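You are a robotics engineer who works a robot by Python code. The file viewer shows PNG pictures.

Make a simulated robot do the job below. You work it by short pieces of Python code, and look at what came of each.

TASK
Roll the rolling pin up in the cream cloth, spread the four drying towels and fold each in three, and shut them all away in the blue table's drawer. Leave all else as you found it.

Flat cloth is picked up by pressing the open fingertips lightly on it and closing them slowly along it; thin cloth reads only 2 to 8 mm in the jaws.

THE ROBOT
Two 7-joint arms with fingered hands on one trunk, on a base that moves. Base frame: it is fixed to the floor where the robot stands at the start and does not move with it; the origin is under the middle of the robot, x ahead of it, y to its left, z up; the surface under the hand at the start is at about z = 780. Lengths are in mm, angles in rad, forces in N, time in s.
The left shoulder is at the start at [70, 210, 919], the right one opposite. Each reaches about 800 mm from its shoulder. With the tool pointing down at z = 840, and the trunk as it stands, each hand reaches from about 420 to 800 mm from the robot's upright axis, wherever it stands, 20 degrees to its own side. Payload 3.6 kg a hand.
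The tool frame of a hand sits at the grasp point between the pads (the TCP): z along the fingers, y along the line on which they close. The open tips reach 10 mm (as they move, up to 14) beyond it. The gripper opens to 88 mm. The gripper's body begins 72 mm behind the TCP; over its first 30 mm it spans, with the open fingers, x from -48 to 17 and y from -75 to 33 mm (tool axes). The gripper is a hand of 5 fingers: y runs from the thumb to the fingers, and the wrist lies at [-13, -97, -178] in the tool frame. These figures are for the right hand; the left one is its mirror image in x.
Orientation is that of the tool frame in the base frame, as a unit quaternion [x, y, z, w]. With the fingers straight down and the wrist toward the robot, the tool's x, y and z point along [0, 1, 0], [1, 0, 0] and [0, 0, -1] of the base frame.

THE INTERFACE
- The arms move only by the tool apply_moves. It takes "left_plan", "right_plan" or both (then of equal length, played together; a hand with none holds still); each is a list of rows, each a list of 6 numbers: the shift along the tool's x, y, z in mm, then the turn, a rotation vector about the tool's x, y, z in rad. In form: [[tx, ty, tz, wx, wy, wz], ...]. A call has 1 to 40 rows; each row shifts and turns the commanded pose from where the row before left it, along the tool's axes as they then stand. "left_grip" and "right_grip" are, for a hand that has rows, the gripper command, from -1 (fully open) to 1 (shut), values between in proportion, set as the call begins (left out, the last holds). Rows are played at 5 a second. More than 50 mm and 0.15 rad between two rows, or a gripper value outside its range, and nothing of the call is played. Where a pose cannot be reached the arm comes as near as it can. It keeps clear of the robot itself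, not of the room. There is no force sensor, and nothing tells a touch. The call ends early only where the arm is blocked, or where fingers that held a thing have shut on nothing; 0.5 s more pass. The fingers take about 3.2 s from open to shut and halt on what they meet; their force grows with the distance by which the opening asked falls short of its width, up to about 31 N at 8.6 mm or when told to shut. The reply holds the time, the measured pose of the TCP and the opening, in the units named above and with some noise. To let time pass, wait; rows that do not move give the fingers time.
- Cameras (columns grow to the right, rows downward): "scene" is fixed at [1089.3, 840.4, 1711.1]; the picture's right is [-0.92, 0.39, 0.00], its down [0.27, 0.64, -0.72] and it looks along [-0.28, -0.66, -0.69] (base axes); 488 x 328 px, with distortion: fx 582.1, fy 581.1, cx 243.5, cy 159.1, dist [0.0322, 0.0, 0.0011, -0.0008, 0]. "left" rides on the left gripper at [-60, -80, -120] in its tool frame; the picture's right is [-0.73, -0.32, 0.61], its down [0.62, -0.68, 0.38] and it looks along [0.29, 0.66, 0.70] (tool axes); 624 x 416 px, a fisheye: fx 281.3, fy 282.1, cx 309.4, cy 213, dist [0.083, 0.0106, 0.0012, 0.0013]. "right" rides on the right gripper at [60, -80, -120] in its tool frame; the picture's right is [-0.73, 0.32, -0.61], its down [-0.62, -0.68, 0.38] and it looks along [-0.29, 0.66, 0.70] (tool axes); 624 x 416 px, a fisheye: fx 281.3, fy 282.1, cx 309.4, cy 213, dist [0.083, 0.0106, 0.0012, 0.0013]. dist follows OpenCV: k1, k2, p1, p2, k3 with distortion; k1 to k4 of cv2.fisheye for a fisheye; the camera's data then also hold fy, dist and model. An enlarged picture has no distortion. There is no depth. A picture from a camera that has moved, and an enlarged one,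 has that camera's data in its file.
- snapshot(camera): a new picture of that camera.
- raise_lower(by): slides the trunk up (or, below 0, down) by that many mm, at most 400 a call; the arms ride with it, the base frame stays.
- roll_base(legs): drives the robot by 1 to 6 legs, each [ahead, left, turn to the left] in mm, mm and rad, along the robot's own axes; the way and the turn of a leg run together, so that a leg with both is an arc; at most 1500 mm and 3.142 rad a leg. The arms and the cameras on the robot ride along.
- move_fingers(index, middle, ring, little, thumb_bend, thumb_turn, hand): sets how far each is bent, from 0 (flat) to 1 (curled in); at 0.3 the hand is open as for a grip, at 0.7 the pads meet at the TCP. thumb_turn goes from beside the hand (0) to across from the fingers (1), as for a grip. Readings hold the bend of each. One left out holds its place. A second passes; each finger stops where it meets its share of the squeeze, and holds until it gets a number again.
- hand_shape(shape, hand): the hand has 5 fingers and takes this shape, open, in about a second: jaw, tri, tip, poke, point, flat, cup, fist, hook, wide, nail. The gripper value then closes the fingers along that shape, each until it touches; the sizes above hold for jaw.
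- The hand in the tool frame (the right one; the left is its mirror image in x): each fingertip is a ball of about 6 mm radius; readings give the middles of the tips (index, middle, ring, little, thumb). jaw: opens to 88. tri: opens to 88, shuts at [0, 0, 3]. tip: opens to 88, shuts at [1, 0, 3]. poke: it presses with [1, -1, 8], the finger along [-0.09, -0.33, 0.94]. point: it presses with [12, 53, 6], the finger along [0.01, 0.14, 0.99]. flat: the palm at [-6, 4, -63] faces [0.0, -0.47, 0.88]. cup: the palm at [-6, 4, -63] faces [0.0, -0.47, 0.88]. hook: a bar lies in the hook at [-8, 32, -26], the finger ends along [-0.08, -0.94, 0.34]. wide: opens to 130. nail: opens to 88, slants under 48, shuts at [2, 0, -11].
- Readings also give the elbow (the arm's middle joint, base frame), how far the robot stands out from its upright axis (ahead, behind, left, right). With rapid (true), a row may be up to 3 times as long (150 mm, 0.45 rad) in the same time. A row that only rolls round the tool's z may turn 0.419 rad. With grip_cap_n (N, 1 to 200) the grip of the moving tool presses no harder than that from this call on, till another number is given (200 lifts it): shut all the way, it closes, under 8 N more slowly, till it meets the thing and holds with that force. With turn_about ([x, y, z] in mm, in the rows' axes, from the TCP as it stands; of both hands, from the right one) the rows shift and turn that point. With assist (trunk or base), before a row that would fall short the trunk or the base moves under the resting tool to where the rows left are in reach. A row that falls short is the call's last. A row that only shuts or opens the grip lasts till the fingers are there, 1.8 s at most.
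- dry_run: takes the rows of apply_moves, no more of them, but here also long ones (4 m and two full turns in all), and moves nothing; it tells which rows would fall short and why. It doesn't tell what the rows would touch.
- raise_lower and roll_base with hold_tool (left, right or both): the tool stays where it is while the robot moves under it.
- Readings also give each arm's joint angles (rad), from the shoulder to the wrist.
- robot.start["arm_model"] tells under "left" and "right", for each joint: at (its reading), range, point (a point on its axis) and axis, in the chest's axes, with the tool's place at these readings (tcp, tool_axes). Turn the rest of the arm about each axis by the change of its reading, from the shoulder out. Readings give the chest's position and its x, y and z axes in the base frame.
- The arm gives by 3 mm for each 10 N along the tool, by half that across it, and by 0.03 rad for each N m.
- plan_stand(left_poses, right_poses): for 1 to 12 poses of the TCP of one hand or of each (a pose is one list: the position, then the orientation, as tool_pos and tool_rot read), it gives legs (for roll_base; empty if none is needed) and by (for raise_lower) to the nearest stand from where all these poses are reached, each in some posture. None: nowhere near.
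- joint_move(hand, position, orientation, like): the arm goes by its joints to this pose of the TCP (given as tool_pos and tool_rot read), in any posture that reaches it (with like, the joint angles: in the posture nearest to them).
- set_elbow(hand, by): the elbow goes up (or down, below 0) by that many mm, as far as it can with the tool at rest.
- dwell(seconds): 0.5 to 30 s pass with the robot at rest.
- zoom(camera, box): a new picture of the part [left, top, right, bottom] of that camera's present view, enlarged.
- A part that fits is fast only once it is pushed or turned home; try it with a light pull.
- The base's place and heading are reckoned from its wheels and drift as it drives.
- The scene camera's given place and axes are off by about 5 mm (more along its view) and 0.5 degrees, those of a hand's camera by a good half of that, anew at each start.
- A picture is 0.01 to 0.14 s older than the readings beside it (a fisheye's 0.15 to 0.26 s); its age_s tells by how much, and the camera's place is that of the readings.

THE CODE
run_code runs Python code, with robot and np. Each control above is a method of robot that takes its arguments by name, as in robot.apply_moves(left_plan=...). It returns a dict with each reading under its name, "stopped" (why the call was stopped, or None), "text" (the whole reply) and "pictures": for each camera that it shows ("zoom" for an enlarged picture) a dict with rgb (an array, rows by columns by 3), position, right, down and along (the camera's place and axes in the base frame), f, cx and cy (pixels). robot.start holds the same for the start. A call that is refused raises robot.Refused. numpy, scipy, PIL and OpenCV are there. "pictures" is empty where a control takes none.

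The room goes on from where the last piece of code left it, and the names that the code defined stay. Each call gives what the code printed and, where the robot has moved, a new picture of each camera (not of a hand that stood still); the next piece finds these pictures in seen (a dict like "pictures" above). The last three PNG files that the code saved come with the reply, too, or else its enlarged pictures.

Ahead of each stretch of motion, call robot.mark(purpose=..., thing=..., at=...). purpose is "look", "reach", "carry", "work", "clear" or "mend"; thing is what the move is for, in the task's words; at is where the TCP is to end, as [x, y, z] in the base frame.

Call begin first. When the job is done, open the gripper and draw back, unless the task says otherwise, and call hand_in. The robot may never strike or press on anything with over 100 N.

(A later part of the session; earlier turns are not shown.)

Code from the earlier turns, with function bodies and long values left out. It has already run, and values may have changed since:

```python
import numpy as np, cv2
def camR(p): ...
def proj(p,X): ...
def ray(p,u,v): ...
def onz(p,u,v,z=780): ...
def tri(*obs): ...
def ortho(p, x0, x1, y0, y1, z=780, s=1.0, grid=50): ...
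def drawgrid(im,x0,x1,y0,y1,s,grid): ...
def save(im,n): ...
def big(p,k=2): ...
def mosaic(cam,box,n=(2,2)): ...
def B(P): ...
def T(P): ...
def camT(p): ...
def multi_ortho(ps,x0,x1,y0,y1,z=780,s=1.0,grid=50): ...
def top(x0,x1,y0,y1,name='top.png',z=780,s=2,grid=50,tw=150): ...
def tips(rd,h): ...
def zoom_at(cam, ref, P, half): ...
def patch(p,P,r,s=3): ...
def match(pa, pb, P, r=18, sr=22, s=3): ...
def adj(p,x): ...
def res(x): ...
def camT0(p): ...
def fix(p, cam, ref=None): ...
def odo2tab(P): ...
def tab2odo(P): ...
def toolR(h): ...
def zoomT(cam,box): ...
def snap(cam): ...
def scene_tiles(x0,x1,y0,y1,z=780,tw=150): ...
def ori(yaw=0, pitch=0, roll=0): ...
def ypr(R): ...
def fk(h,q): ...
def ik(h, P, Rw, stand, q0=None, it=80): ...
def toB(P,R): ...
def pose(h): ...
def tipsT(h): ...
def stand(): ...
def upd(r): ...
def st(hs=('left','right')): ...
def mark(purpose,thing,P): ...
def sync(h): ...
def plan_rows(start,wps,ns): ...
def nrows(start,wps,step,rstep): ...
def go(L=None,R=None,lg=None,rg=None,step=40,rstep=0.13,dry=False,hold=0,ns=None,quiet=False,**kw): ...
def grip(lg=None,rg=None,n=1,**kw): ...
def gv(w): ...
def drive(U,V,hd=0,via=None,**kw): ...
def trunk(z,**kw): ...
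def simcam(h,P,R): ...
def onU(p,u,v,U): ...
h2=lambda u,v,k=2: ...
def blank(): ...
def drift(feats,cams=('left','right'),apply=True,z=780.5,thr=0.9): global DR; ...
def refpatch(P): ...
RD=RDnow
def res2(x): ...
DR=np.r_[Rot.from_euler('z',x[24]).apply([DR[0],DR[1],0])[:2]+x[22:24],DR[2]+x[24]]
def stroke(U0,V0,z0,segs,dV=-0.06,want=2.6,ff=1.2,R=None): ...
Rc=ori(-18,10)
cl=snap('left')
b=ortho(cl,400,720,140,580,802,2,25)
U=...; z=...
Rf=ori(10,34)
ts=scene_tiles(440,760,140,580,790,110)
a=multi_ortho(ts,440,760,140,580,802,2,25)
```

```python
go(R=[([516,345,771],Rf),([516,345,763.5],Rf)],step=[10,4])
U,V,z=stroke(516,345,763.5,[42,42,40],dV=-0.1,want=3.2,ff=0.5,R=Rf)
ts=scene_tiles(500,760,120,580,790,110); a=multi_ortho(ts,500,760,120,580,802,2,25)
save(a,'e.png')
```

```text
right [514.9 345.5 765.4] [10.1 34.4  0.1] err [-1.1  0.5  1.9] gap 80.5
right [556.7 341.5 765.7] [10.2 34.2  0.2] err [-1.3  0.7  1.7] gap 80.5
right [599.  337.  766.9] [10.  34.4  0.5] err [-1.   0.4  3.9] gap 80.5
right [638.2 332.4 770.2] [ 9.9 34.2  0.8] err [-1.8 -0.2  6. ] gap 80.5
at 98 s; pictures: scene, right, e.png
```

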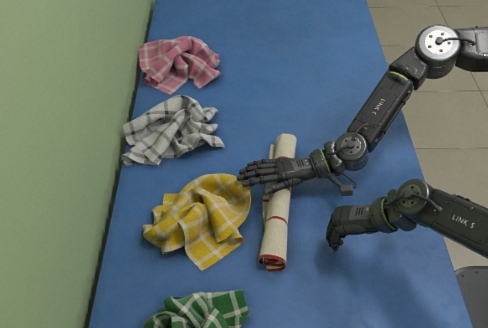

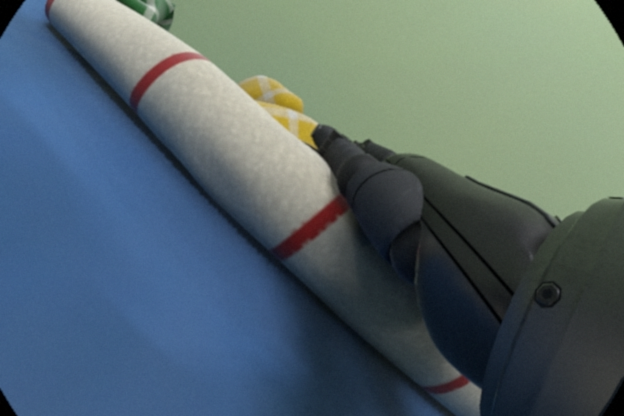

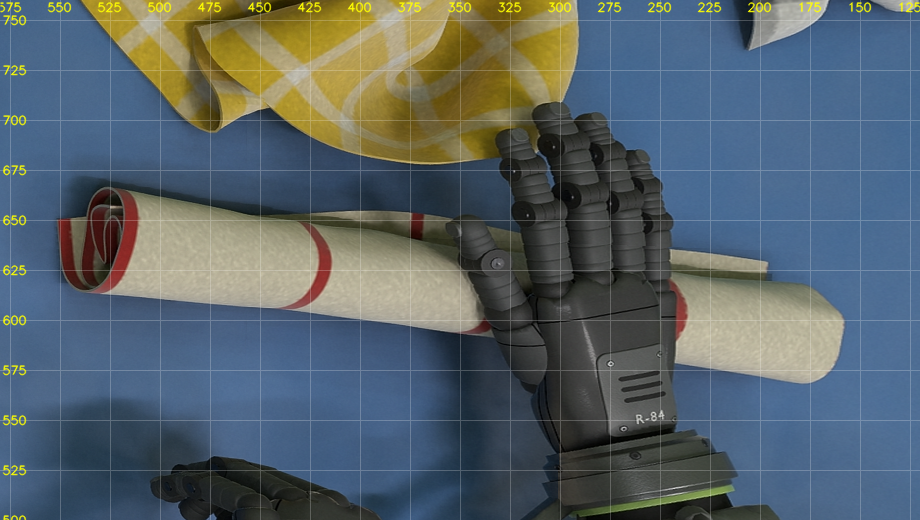

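```python
mark('work','rolling pin in the cream cloth',[652,335,768])
go(R=[([640,333,777],Rf),([635,334,793],Rf),([588,342,793],Rf),([568,344,780],Rf)],step=[4,16,30,15])
ts=scene_tiles(500,760,120,580,790,110); a=multi_ortho(ts,500,760,120,580,802,2,25)
save(a,'e.png')
```

```text
right [567.1 344.7 781.4] [10.2 33.9  0.2] err [-0.9  0.7  1.4] gap 80.5
at 100 s; pictures: scene, right, e.png
```

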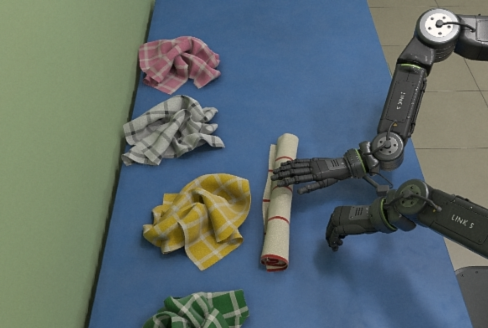

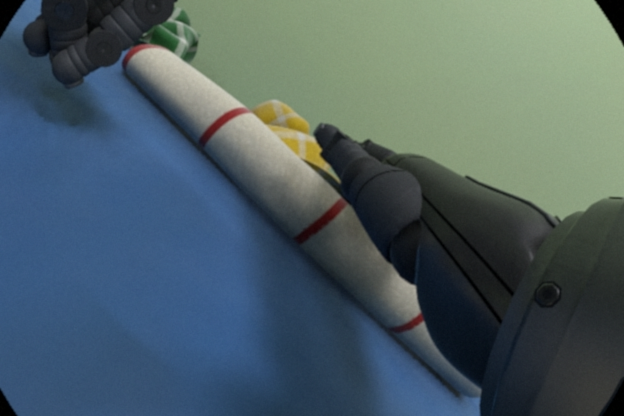

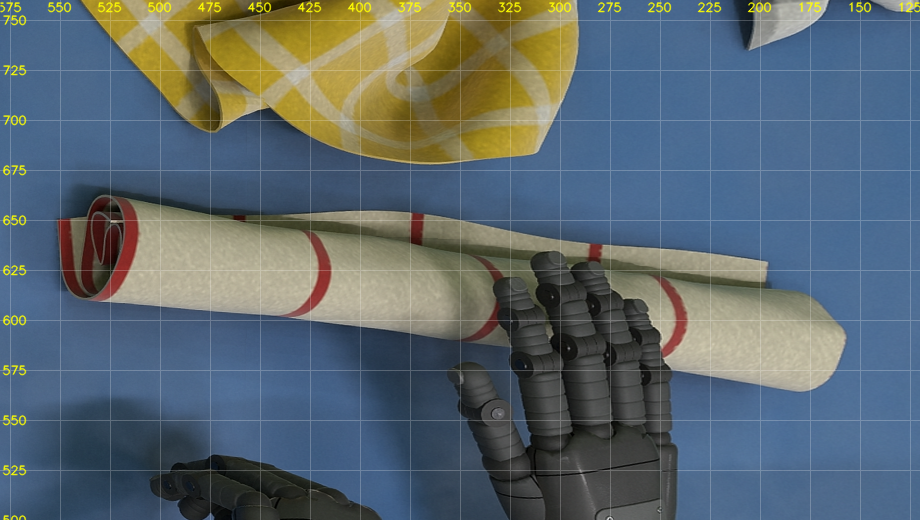

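```python
go(R=[([562,344,771],Rf),([562,344,763.5],Rf)],step=[10,4])
U,V,z=stroke(562,344,763.5,[52,52],dV=-0.1,want=3.2,ff=0.8,R=Rf)
mark('clear','rolling pin in the cream cloth',[620,300,860])
go(R=[([U,V,777],Rf),([U-3,V,797],Rf)],step=[3,12])
ts=scene_tiles(540,780,120,580,790,110); a=multi_ortho(ts,540,780,120,580,802,2,25)
save(a,'e.png')
```

```text
right [561.1 344.2 764.1] [10.2 33.9  0.2] err [-0.9  0.2  0.6] gap 80.5
right [612.8 339.3 765.7] [10.1 34.1  0.2] err [-1.2  0.5  1.4] gap 80.5
right [664.7 334.7 770.3] [ 9.7 34.1  1. ] err [-1.3  1.1  7.1] gap 80.5
right [662.  333.8 797.5] [10.2 34.   0.1] err [-1.   0.2  0.5] gap 80.5
at 109 s; pictures: scene, right, e.png
```

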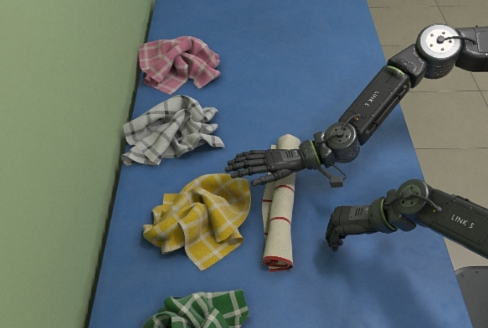

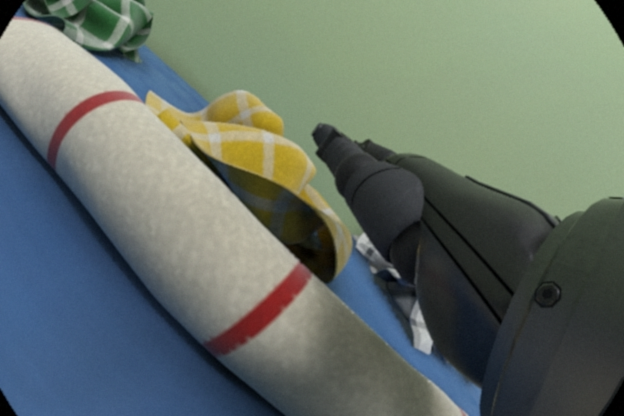

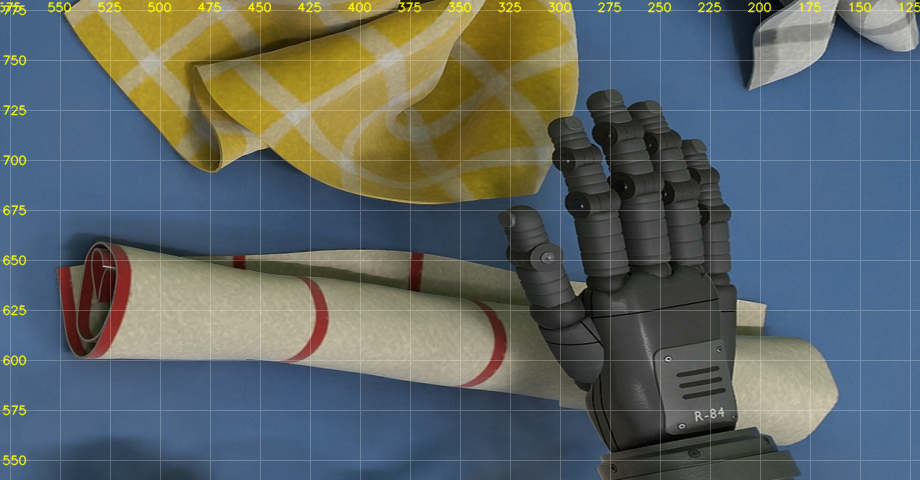

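```python
Rg=ori(-8,0); G=np.array([607,338,803.])
mark('mend','rolling pin in the cream cloth',G)
go(R=[([600,260,825],Rf),([480,170,815],Rf)],L=[([510,470,850],ori(-12,5)),([570,390,865],Rg)],lg=gv(72),step=35)
go(L=[(G+[0,0,45],Rg),(G,Rg)],step=[30,15])
grip(lg=1,n=1,grip_cap_n=16); print(RD['left_fingertips'])
cl=snap('left'); save(zoom_at('left',cl,G,130)['rgb'],'b.png')
```

```text
left [570.3 389.9 863.8] [-7.9  0.1  0.1] err [ 0.3 -0.1 -1.2] gap 72.5
right [479.1 170.3 815.2] [10.1 34.   0.3] err [-0.9  0.3  0.2] gap 80.5
left [607.5 338.3 801.9] [-7.9  0.1  0.1] err [ 0.5  0.3 -1.1] gap 72.5
gaps 29.4 80.5
[[-6.2, 11.6, 3.5], [9.8, 10.7, 4.2], [24.5, 8.5, 0.3], [36.1, 5.2, -10.2], [-1.7, -38.7, 1.7]]
at 117 s; pictures: scene, right, left, b.png
```

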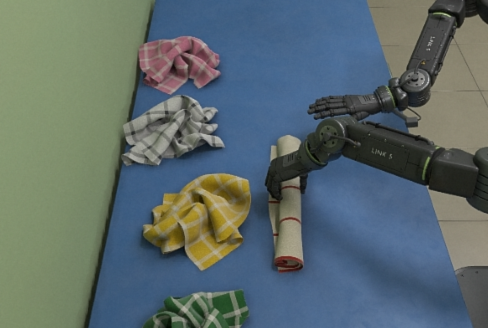

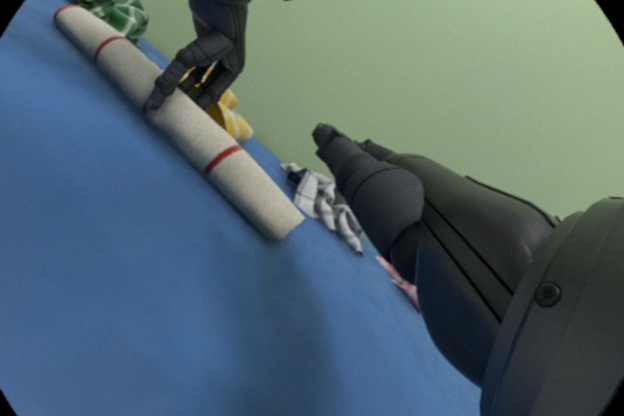

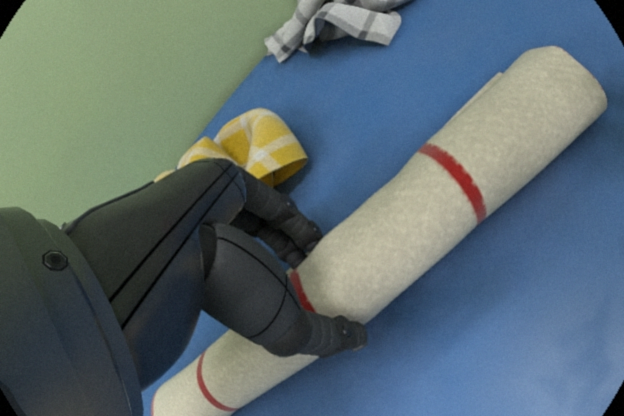

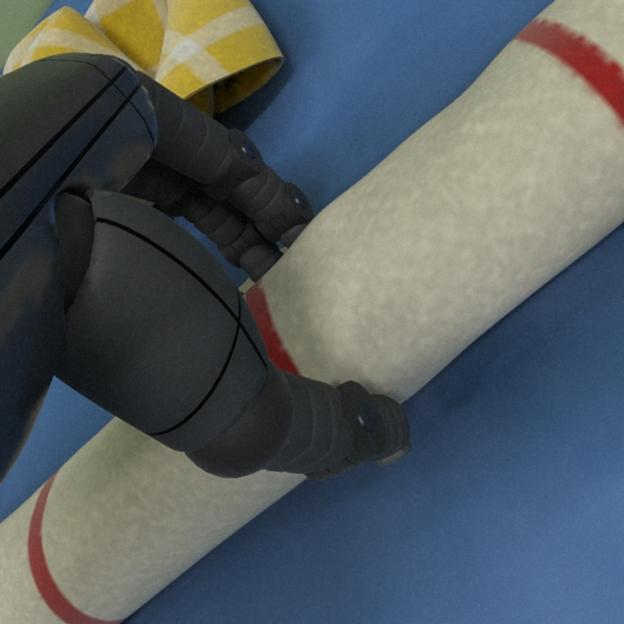

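```python
G2=np.array([500,345,803.]); Rg2=ori(-2,0)
go(L=[(G+[-8,0,5],Rg),(G2+[8,0,5],Rg2),(G2,Rg2)],step=[6,22,6])
ts=scene_tiles(400,680,120,580,790,110); a=multi_ortho(ts,400,680,120,580,802,2,25)
save(a,'e.png')
```

```text
left [500.7 345.4 802.6] [-2.3 -0.1  0.3] err [ 0.7  0.4 -0.4] gap 28.5
at 124 s; pictures: scene, left, e.png
```

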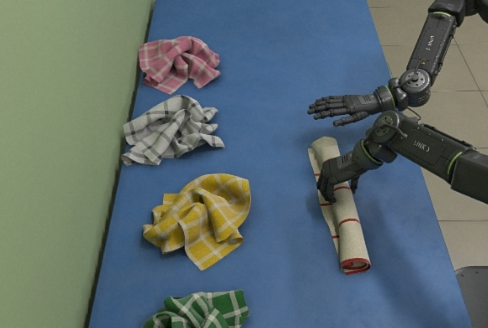

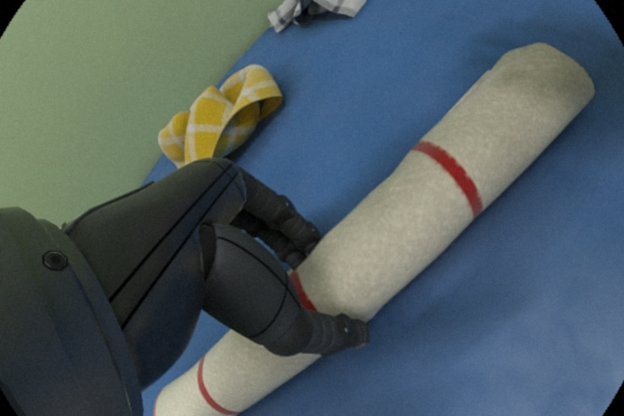

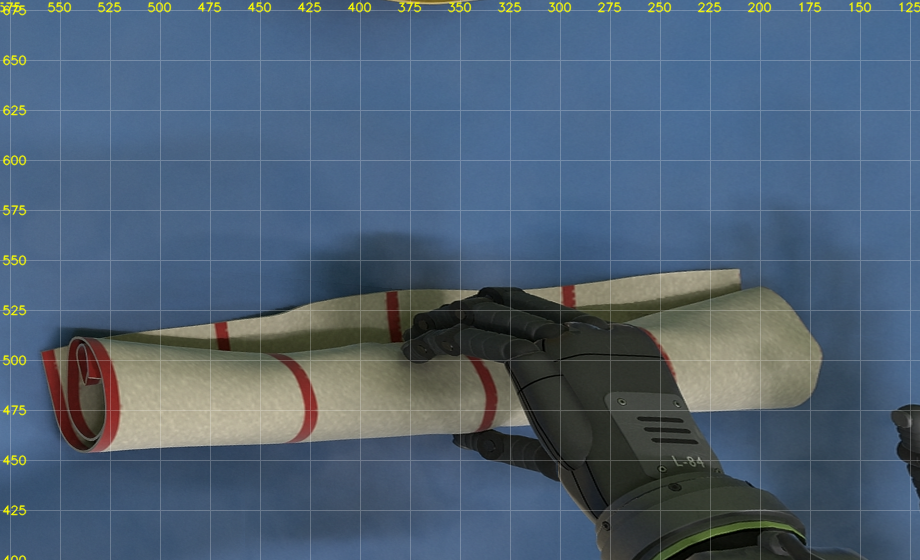

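```python
grip(lg=gv(80),n=1)
mark('work','rolling pin in the cream cloth',[580,350,768])
go(L=[(G2+[-2,0,55],Rg2)],step=20)
Rf=ori(12,34)
go(L=[([480,480,890],ori(-10,0)),([440,600,900],ori(-20,0))],R=[([462,215,815],Rf),([436,350,790],Rf)],step=35)
ts=scene_tiles(400,680,120,580,790,110); a=multi_ortho(ts,400,680,120,580,802,2,25)
save(a,'e.png')
```

```text
gaps 79.6 80.5
left [498.3 345.3 856.6] [-1.8 -0.1  0.2] err [ 0.3  0.3 -1.4] gap 79.6
left [440.6 600.5 899.2] [-20.   -0.1   0. ] err [ 0.6  0.5 -0.8] gap 79.6
right [434.8 352.1 790.5] [12.2 33.8 -0. ] err [-1.2  2.1  0.5] gap 80.5
at 132 s; pictures: scene, right, left, e.png
```

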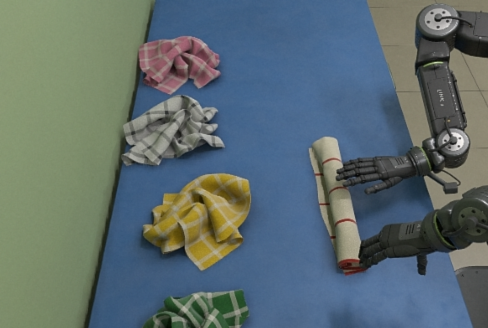

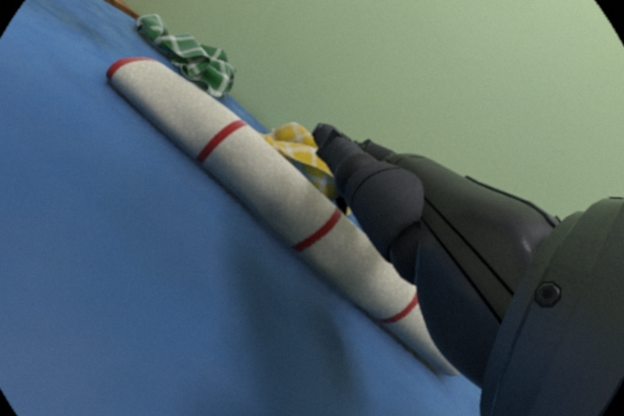

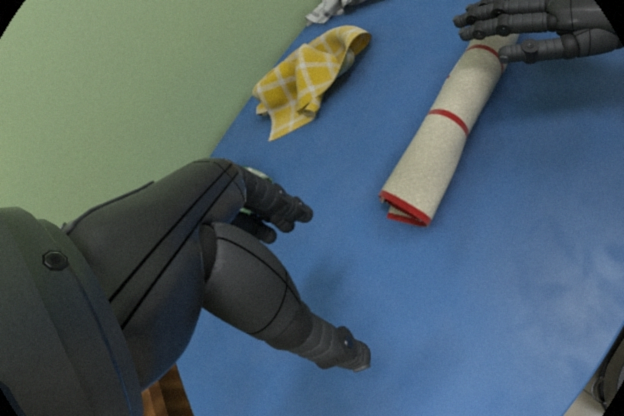

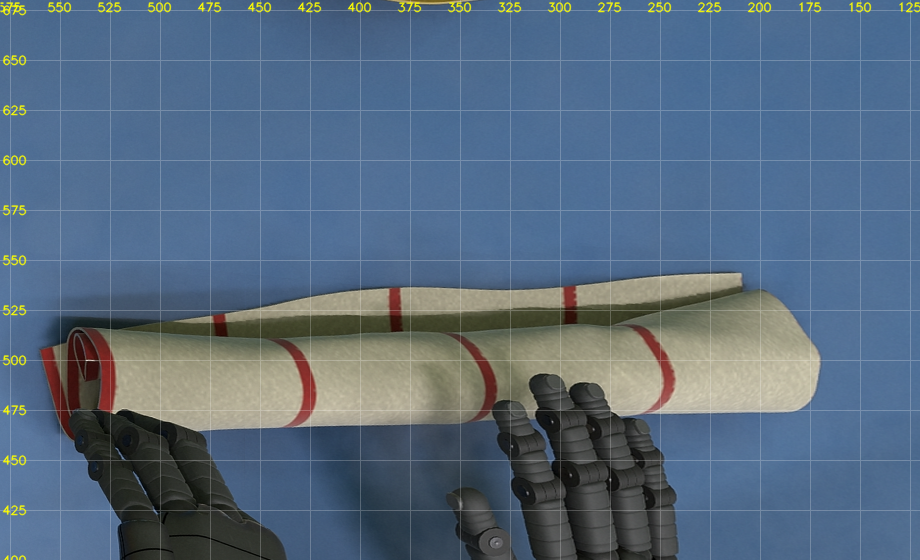

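```python
go(R=[([443,352,770],Rf),([443,352,760.5],Rf)],step=[12,4])
U,V,z=stroke(443,352,760.5,[48,46,46],dV=0.02,want=4.0,ff=1.2,R=Rf)
ts=scene_tiles(440,680,120,580,790,110); a=multi_ortho(ts,440,680,120,580,802,2,25)
save(a,'e.png')
```

```text
right [441.7 353.5 761.6] [12.1 34.1 -0.1] err [-1.3  1.5  1.1] gap 80.5
right [489.6 354.4 763. ] [12.2 34.  -0.1] err [-1.4  1.4  1.3] gap 80.5
right [535.3 355.6 765.5] [12.  34.3  0.5] err [-1.7  1.7  4.7] gap 80.5
right [581.3 355.4 768.3] [11.8 34.   0.8] err [-1.7  0.6  5.6] gap 80.5
at 139 s; pictures: scene, right, e.png
```

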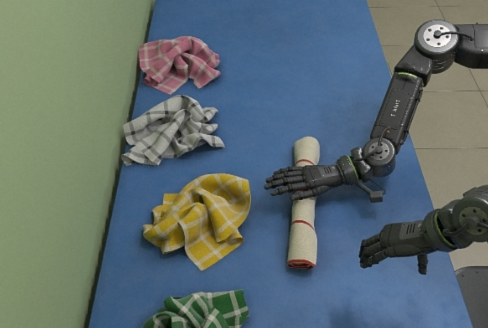

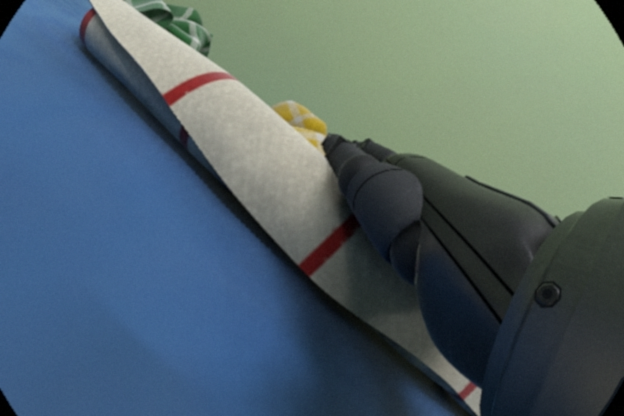

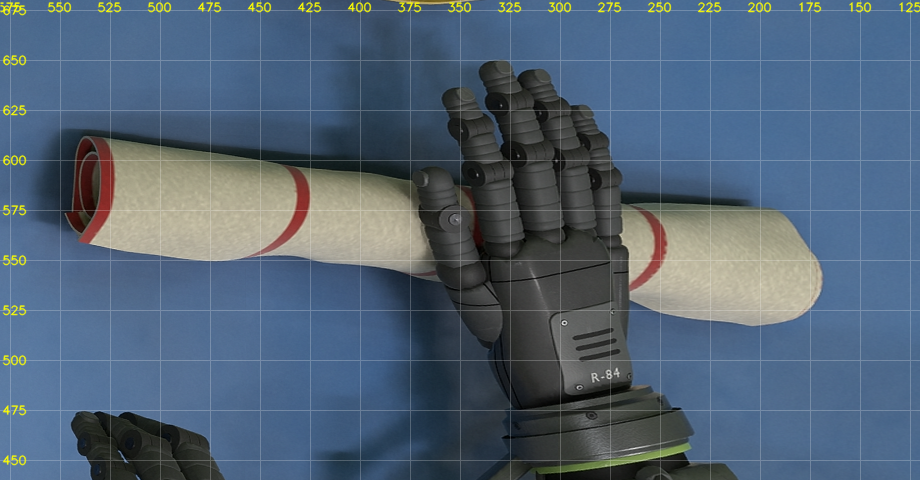

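```python
mark('clear','rolling pin in the cream cloth',[575,300,880])
go(R=[([U,V,776],Rf),([U,V,800],Rf)],step=[2.5,12])
go(R=[([570,230,900],ori(8,10))],step=40)
ts=scene_tiles(440,680,120,580,790,110); a=multi_ortho(ts,440,680,120,580,802,2,25)
save(a,'e.png')
```

```text
right [581.7 356.5 799.6] [12.2 33.8 -0. ] err [-1.3  1.7 -0.4] gap 80.5
right [569.3 232.  900.2] [ 8.1  9.9 -0. ] err [-0.7  2.   0.2] gap 80.5
at 143 s; pictures: scene, right, e.png
```

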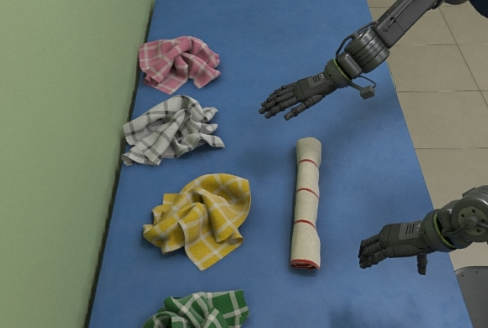

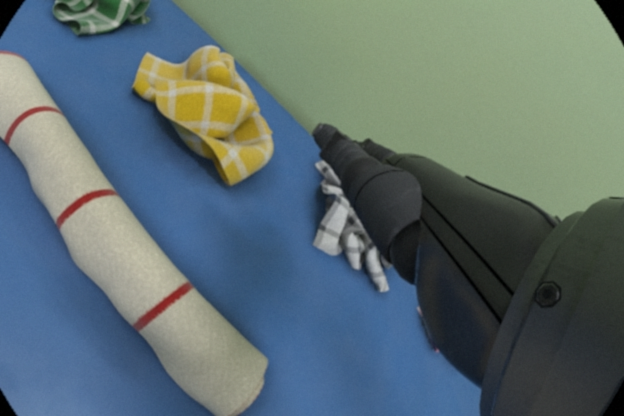

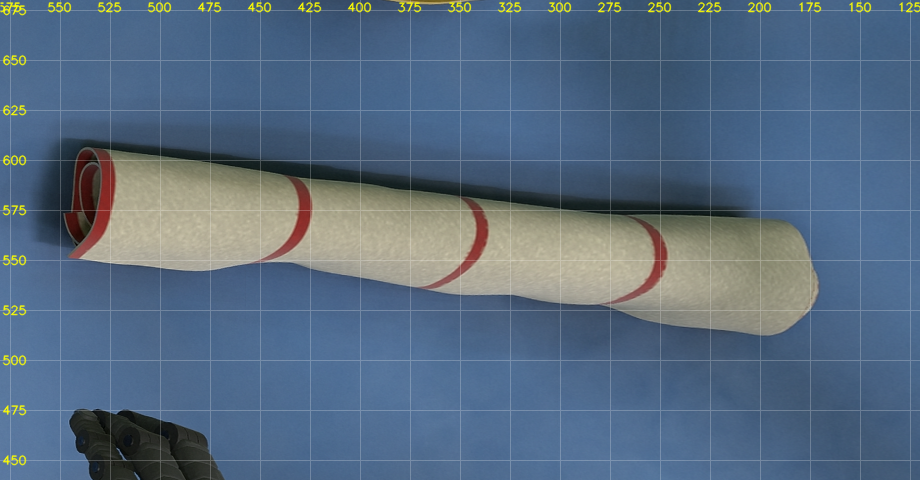

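```python
tp=top(700,990,-320,20,'p.png',z=783,s=3.2,grid=25,tw=70)
tg=top(690,990,-20,280,'g.png',z=783,s=3.2,grid=25,tw=70)
ty=top(650,920,260,560,'y.png',z=783,s=3.2,grid=25,tw=70)
```

```text
at 143 s; pictures: p.png, g.png, y.png
```

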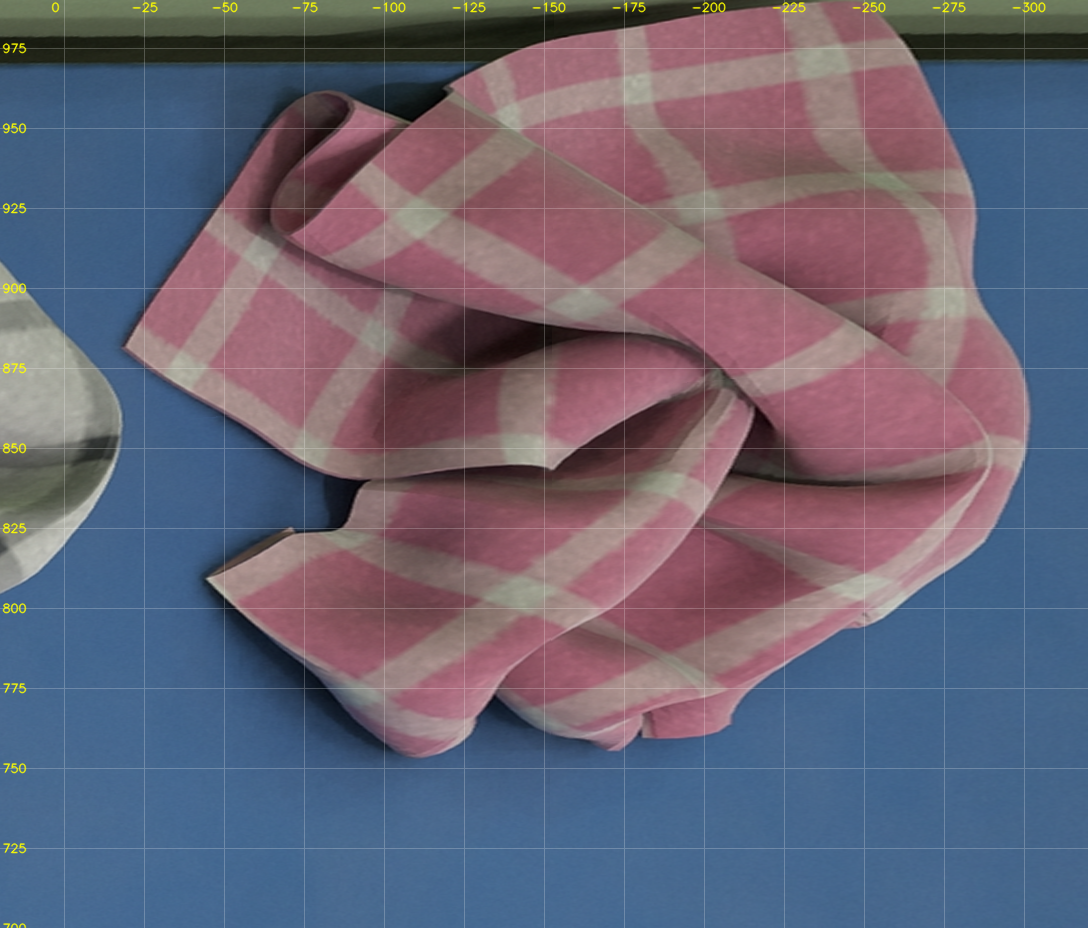

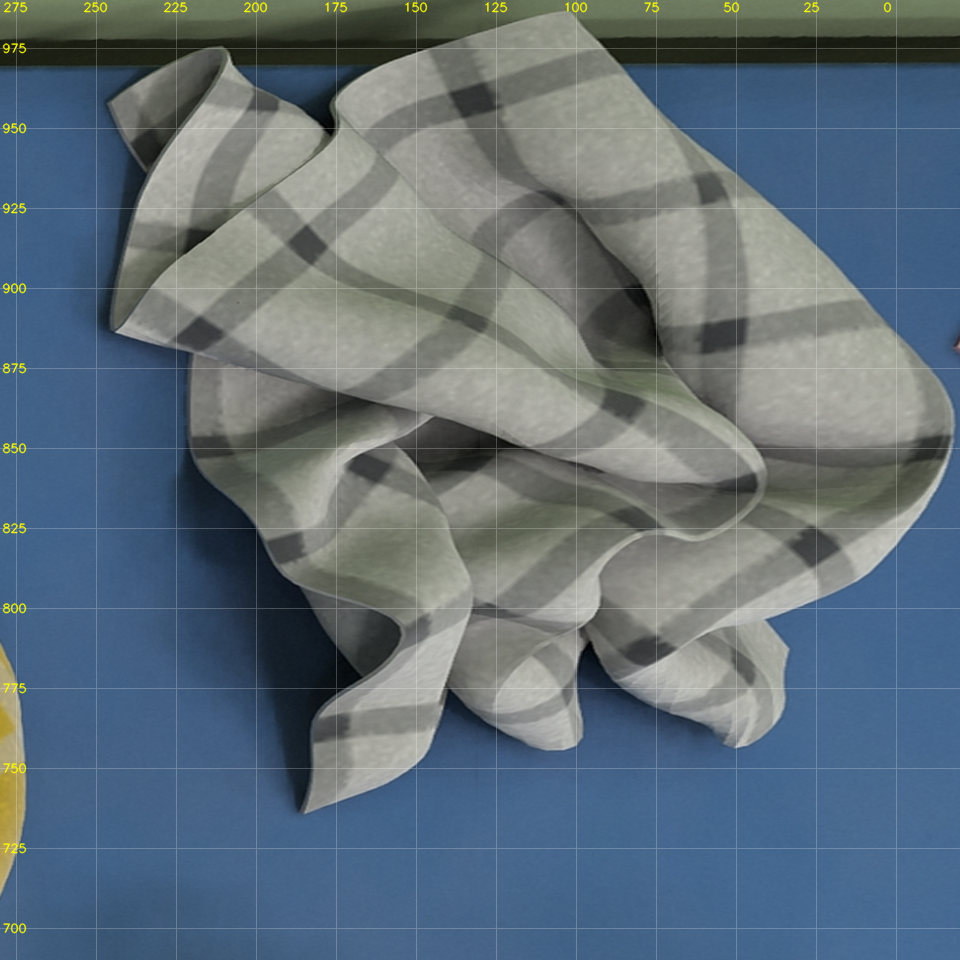

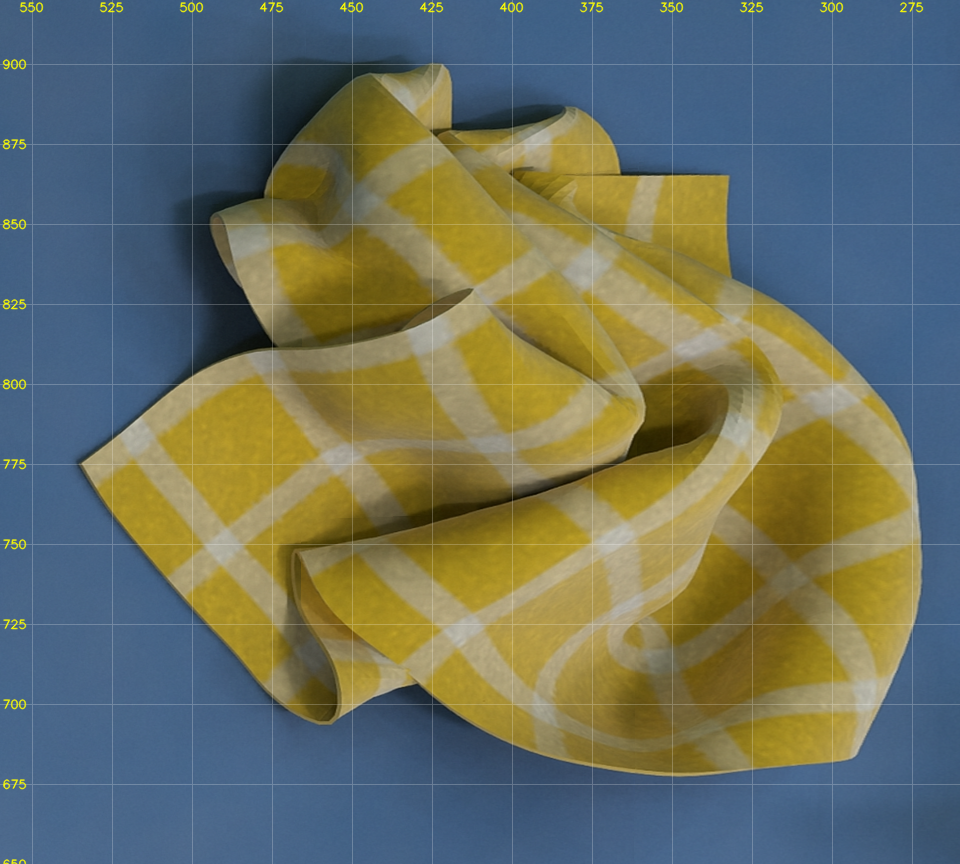

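```python
def chk(s,poses): return [tuple(np.round(ik(h,P,R,s)[1:4:2],2).tolist()) for h,P,R in poses]
poses=[('left',[872,-42,788],ori(-30,3)),('left',[872,-42,788],ori(-10,3)),('left',[620,-120,1270],ori(-30,45)),('right',[620,-200,960],ori(70,80)),('left',[800,-20,1110],ori(-30,25)),('left',[520,-20,790],ori(-45,0)),('left',[820,-20,788],ori(-20,0))]
for ub in(100,130,160):
    for cz in(1000,1050,1100): print(ub,cz,chk((ub,-190,0,cz),poses))
blank()
```

```text
100 1000 [(24.15, 0.03), (2.71, 0.12), (0.0, 0.44), (0.0, 0.69), (0.0, 0.46), (0.0, 0.21), (0.0, 0.51)]
100 1050 [(31.86, 0.04), (12.85, 0.03), (0.0, 0.49), (0.0, 0.76), (0.0, 0.54), (0.0, 0.25), (0.0, 0.58)]
100 1100 [(38.89, 0.13), (26.83, 0.06), (0.0, 0.5), (0.0, 0.68), (0.0, 0.63), (0.0, 0.31), (0.0, 0.66)]
130 1000 [(0.0, 0.53), (0.0, 0.54), (0.0, 0.41), (0.0, 0.56), (0.0, 0.47), (0.0, 0.1), (0.0, 0.51)]
130 1050 [(0.0, 0.43), (0.0, 0.62), (0.0, 0.44), (0.0, 0.63), (0.0, 0.55), (0.0, 0.14), (0.0, 0.57)]
130 1100 [(4.7, 0.23), (0.0, 0.55), (0.0, 0.41), (0.0, 0.68), (0.0, 0.63), (0.0, 0.21), (0.0, 0.65)]
160 1000 [(0.0, 0.55), (0.0, 0.51), (0.0, 0.37), (0.0, 0.44), (0.0, 0.46), (7.79, 0.03), (0.0, 0.49)]
160 1050 [(0.0, 0.63), (0.0, 0.57), (0.0, 0.4), (0.0, 0.51), (0.0, 0.54), (0.0, 0.03), (0.0, 0.56)]
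160 1100 [(0.0, 0.7), (0.0, 0.66), (0.0, 0.32), (10.41, 0.03), (0.0, 0.62), (0.0, 0.11), (0.0, 0.63)]
at 143 s; pictures: a.png
```

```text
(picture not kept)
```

```python
mark('reach','pink drying towel',[868,-42,840])
upd(robot.hand_shape(shape='jaw',hand='right'))
trunk(1050); drive(130,-190,0)
go(L=[([850,-35,875],ori(-30,3))],R=[([680,-400,950],ori(25,10))],lg=gv(44),step=40,grip_cap_n=200)
cl=snap('left'); cr=snap('right')
a=ortho(cl,740,980,-200,60,782,3,25); b=ortho(cr,740,980,-200,60,782,3,25)
save(np.hstack([a,b]),'e.png')
```

```text
left [661.   60.3 929.4] [-19.8  -0.1   0. ] gap 79.6 q [ 2.06  1.09 -1.99  1.91  1.47 -0.94  0.53]
right [ 791.7 -307.2  930. ] [ 8.2  9.9 -0.1] gap 88.1 q [ 2.01  0.52 -2.12  1.48  1.27 -0.74  1.06]
stand [ 119.7 -181.9    0.2 1049.9] t 148.7
left [850.7 -36.1 875.1] [-29.9   3.1  -0.1] err [ 0.7 -1.1  0.1] gap 43.0
right [ 679.3 -400.   949.7] [25.1 10.1  0.2] err [-0.7 -0.  -0.3] gap 88.1
at 151 s; pictures: scene, right, left, e.png
```

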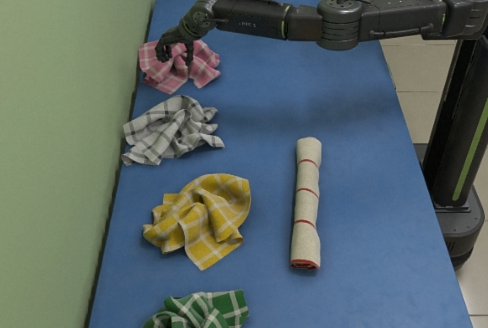

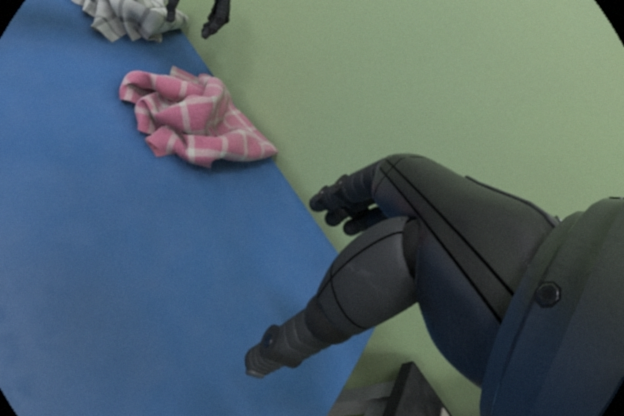

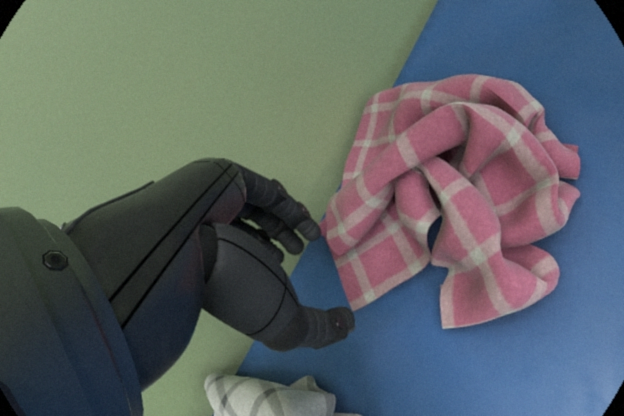

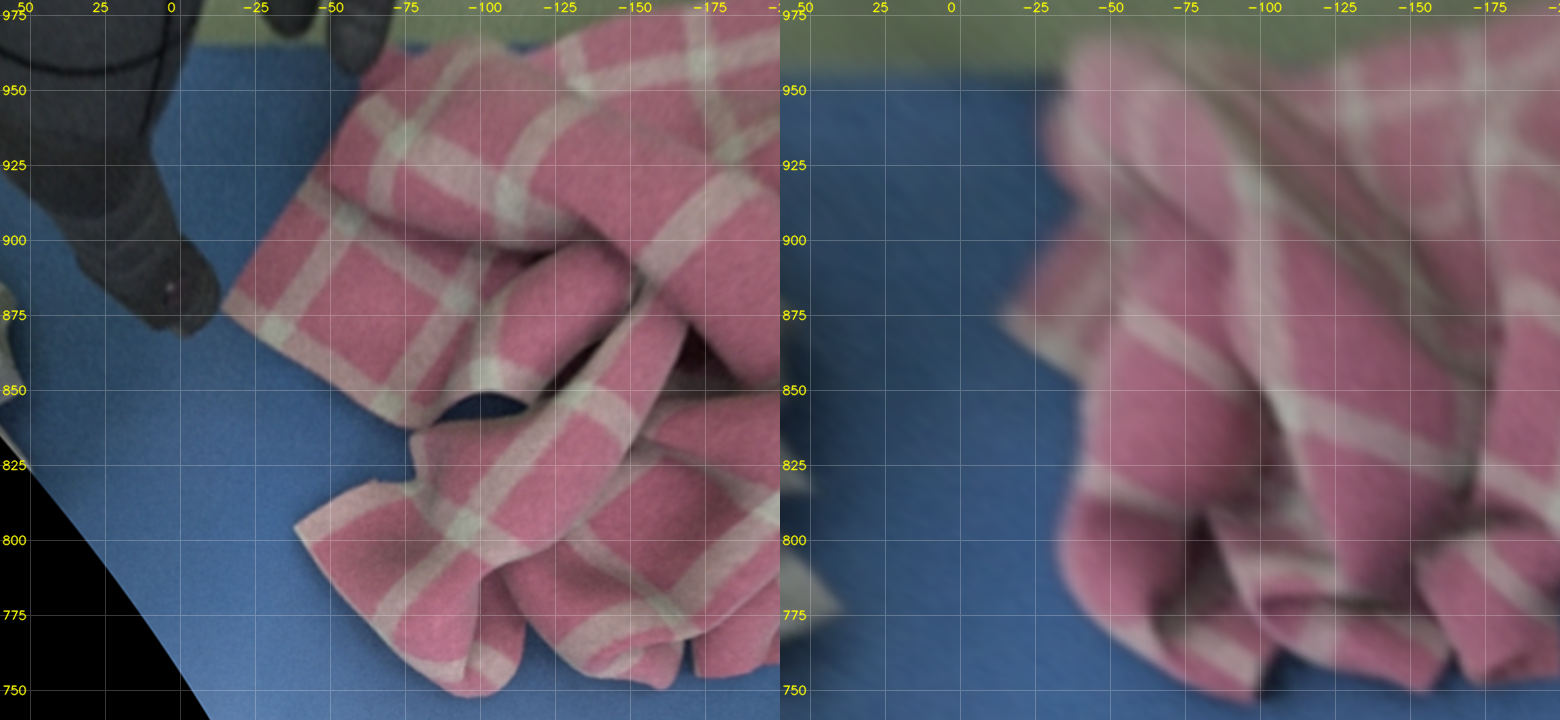

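```python
DR[:2]+=[4.5,-6.3]; sync('left'); sync('right')
RA=ori(-30,3); PA=np.array([899,-50,787.8]); yA=np.array([0.866,-0.5,0])
s=stand(); print(s,chk((s[0]+45,s[1],0,1050),[('left',PA,RA),('left',[600,-20,790],ori(-45,0))]))
mark('reach','pink drying towel',PA)
drive(s[0]+45,s[1],s[2])
cl=snap('left'); a=ortho(zoom_at('left',cl,[880,-70,782],150),780,980,-160,30,782,4,25)
save(a,'e.png')
```

```text
[ 124.195 -188.172    0.261 1050.1  ] [(0.0, 0.61), (0.0, 0.29)]
left [900.3 -42.3 873.7] [-29.9   3.   -0. ] gap 43.0 q [ 1.64  0.39 -1.76  0.82  1.83 -0.8  -0.15]
right [ 729.6 -406.8  948.8] [25.1  9.9  0.4] gap 88.1 q [ 2.2   1.05 -2.16  1.93  1.46 -0.68  0.54]
stand [ 167.1 -187.3    0.1 1050. ] t 152.1
at 152 s; pictures: scene, right, left, e.png
```

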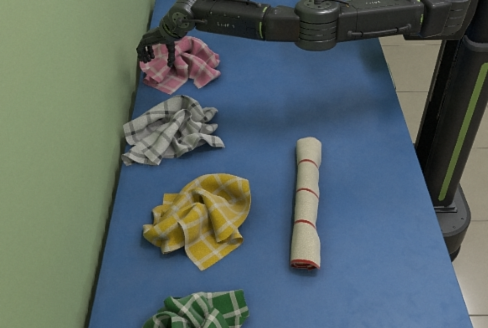

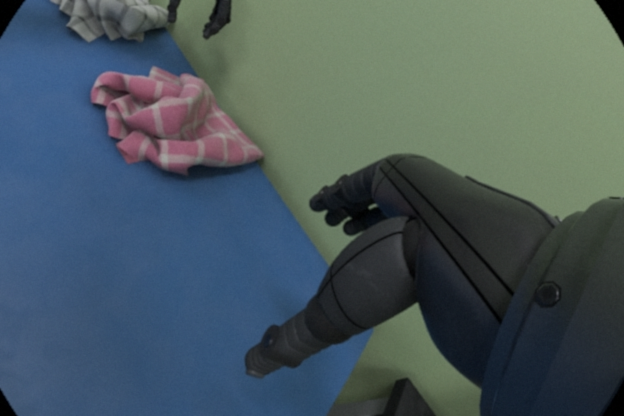

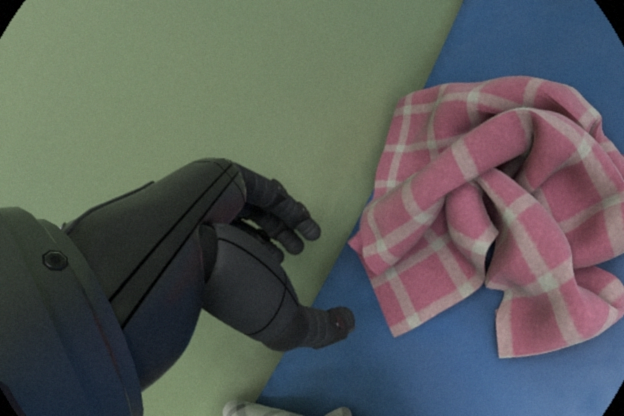

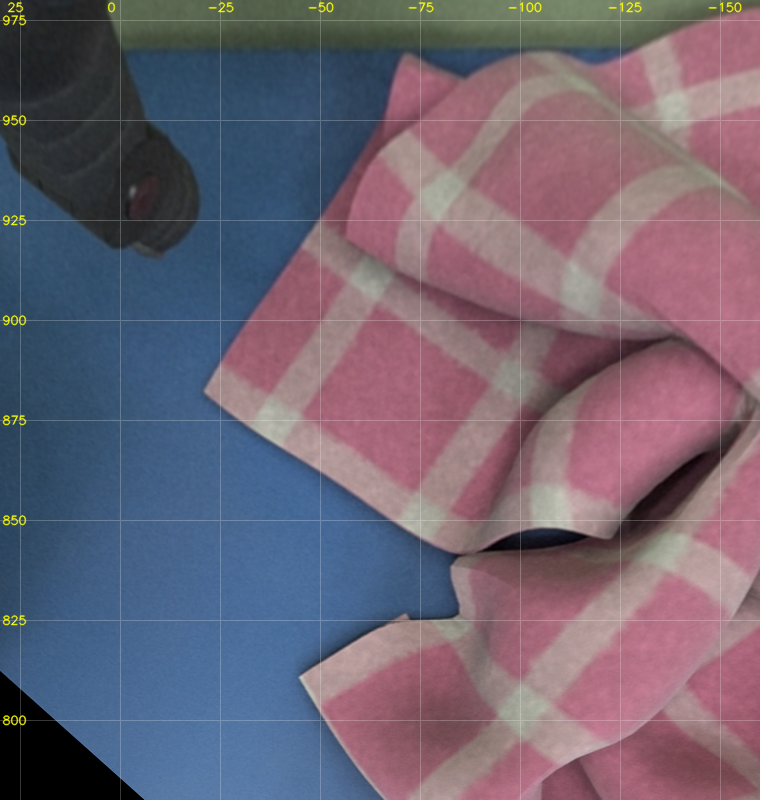

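```python
PA=np.array([900.5,-51,787.6])
go(L=[(PA-yA*26+[0,0,40],RA),(PA-yA*24+[0,0,8],RA),(PA+[0,0,6],RA),(PA,RA)],lg=gv(38),step=[25,16,9,4])
print(tipsT('left').round(1).tolist())
cl=snap('left'); save(zoom_at('left',cl,PA,90)['rgb'],'b.png')
```

```text
left [899.1 -51.  790.5] [-29.9   3.2   0. ] err [-1.4 -0.   2.9] gap 38.2
[[918.8, -68.4, 789.0], [925.4, -56.1, 788.4], [932.7, -44.4, 791.0], [940.5, -33.9, 802.8], [876.3, -38.3, 786.9]]
at 155 s; pictures: scene, left, b.png
```

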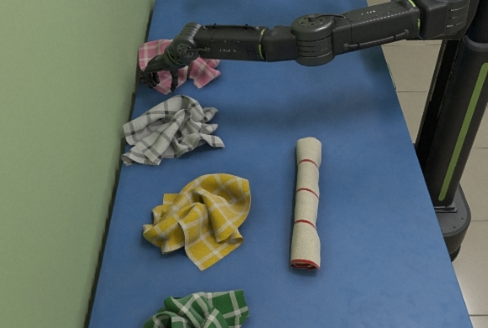

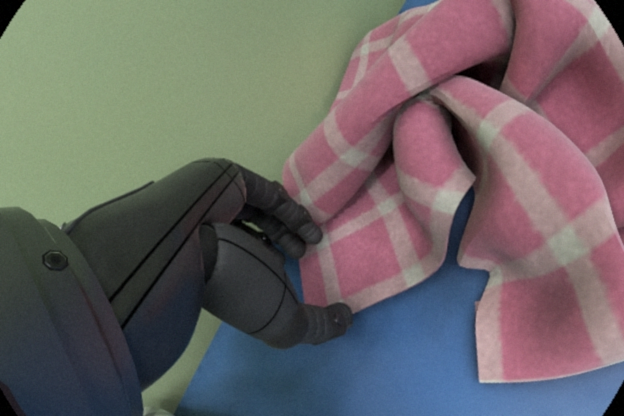

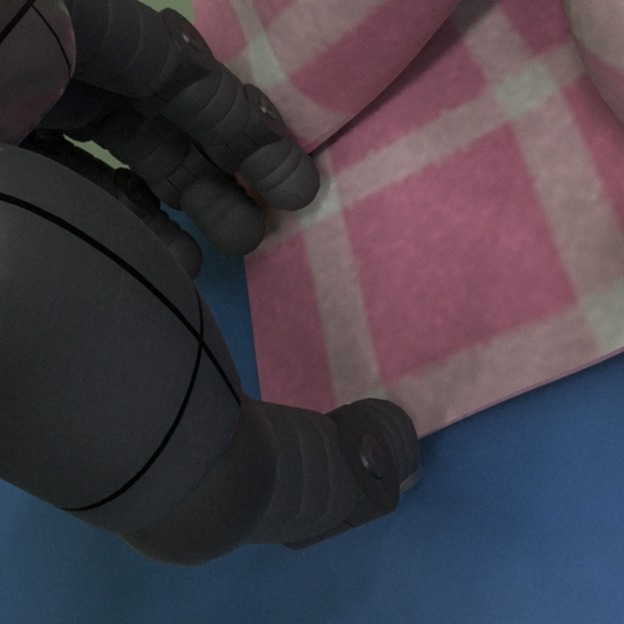

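```python
RA=ori(-30,1.6)
go(L=[(PA+yA*2,RA)],ns=[1],quiet=True)
grip(lg=1,n=9); print(RD['left_fingertips'])
mark('work','pink drying towel',PA+[-30,60,70])
go(L=[(PA+[-8,6,25],RA),(PA+[-30,60,70],ori(-20,3))],step=[10,20]); print(RD['left_fingertips'])
```

```text
gaps 0.0 88.1
[[-5.0, 1.9, 3.0], [10.1, 1.3, 3.8], [23.3, -1.3, -0.7], [34.7, -0.9, -10.2], [-0.8, -8.3, 3.4]]
left [869.4   9.2 858.2] [-20.2   3.1   0. ] err [-1.1  0.2  0.6] gap 0.0
[[-4.8, 1.7, 4.0], [10.1, 1.3, 3.8], [23.3, -1.3, -0.7], [34.7, -0.9, -10.2], [0.1, -7.4, 3.1]]
at 161 s; pictures: scene, left
```

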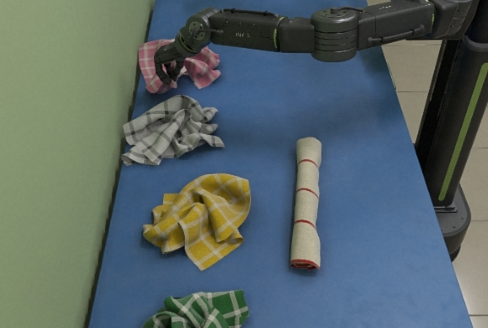

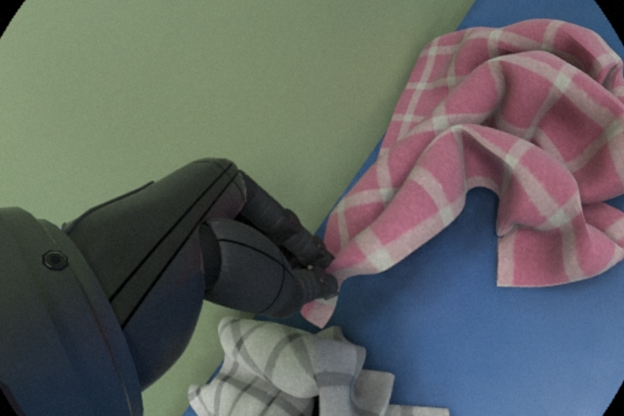

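```python
cl=snap('left'); cr=snap('right')
a=ortho(zoom_at('left',cl,[800,-80,782],120),730,900,-170,0,782,4,25); b=ortho(zoom_at('right',cr,[800,-80,782],60),730,900,-170,0,782,4,25)
save(np.hstack([a,b]),'e.png')
```

```text
at 161 s; pictures: e.png
```

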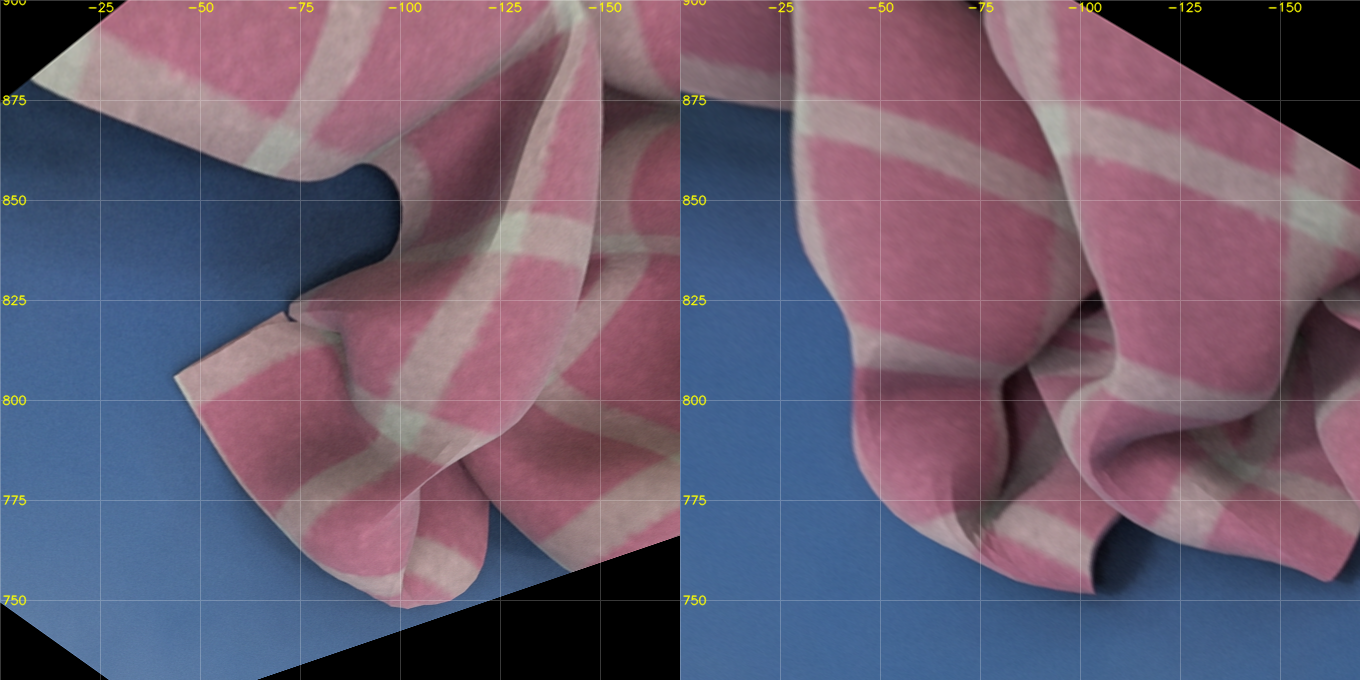

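```python
cs=snap('scene')
a=zoom_at('scene',cs,[800,-70,785],28); b=zoom_at('left',cl,[800,-70,785],55)
W=np.zeros((654,976+624,3),np.uint8); W[:,:976]=big(a,2)[:654]; W[:624,976:]=b['rgb']; save(W,'d.png')
```

```text
at 161 s; pictures: d.png
```

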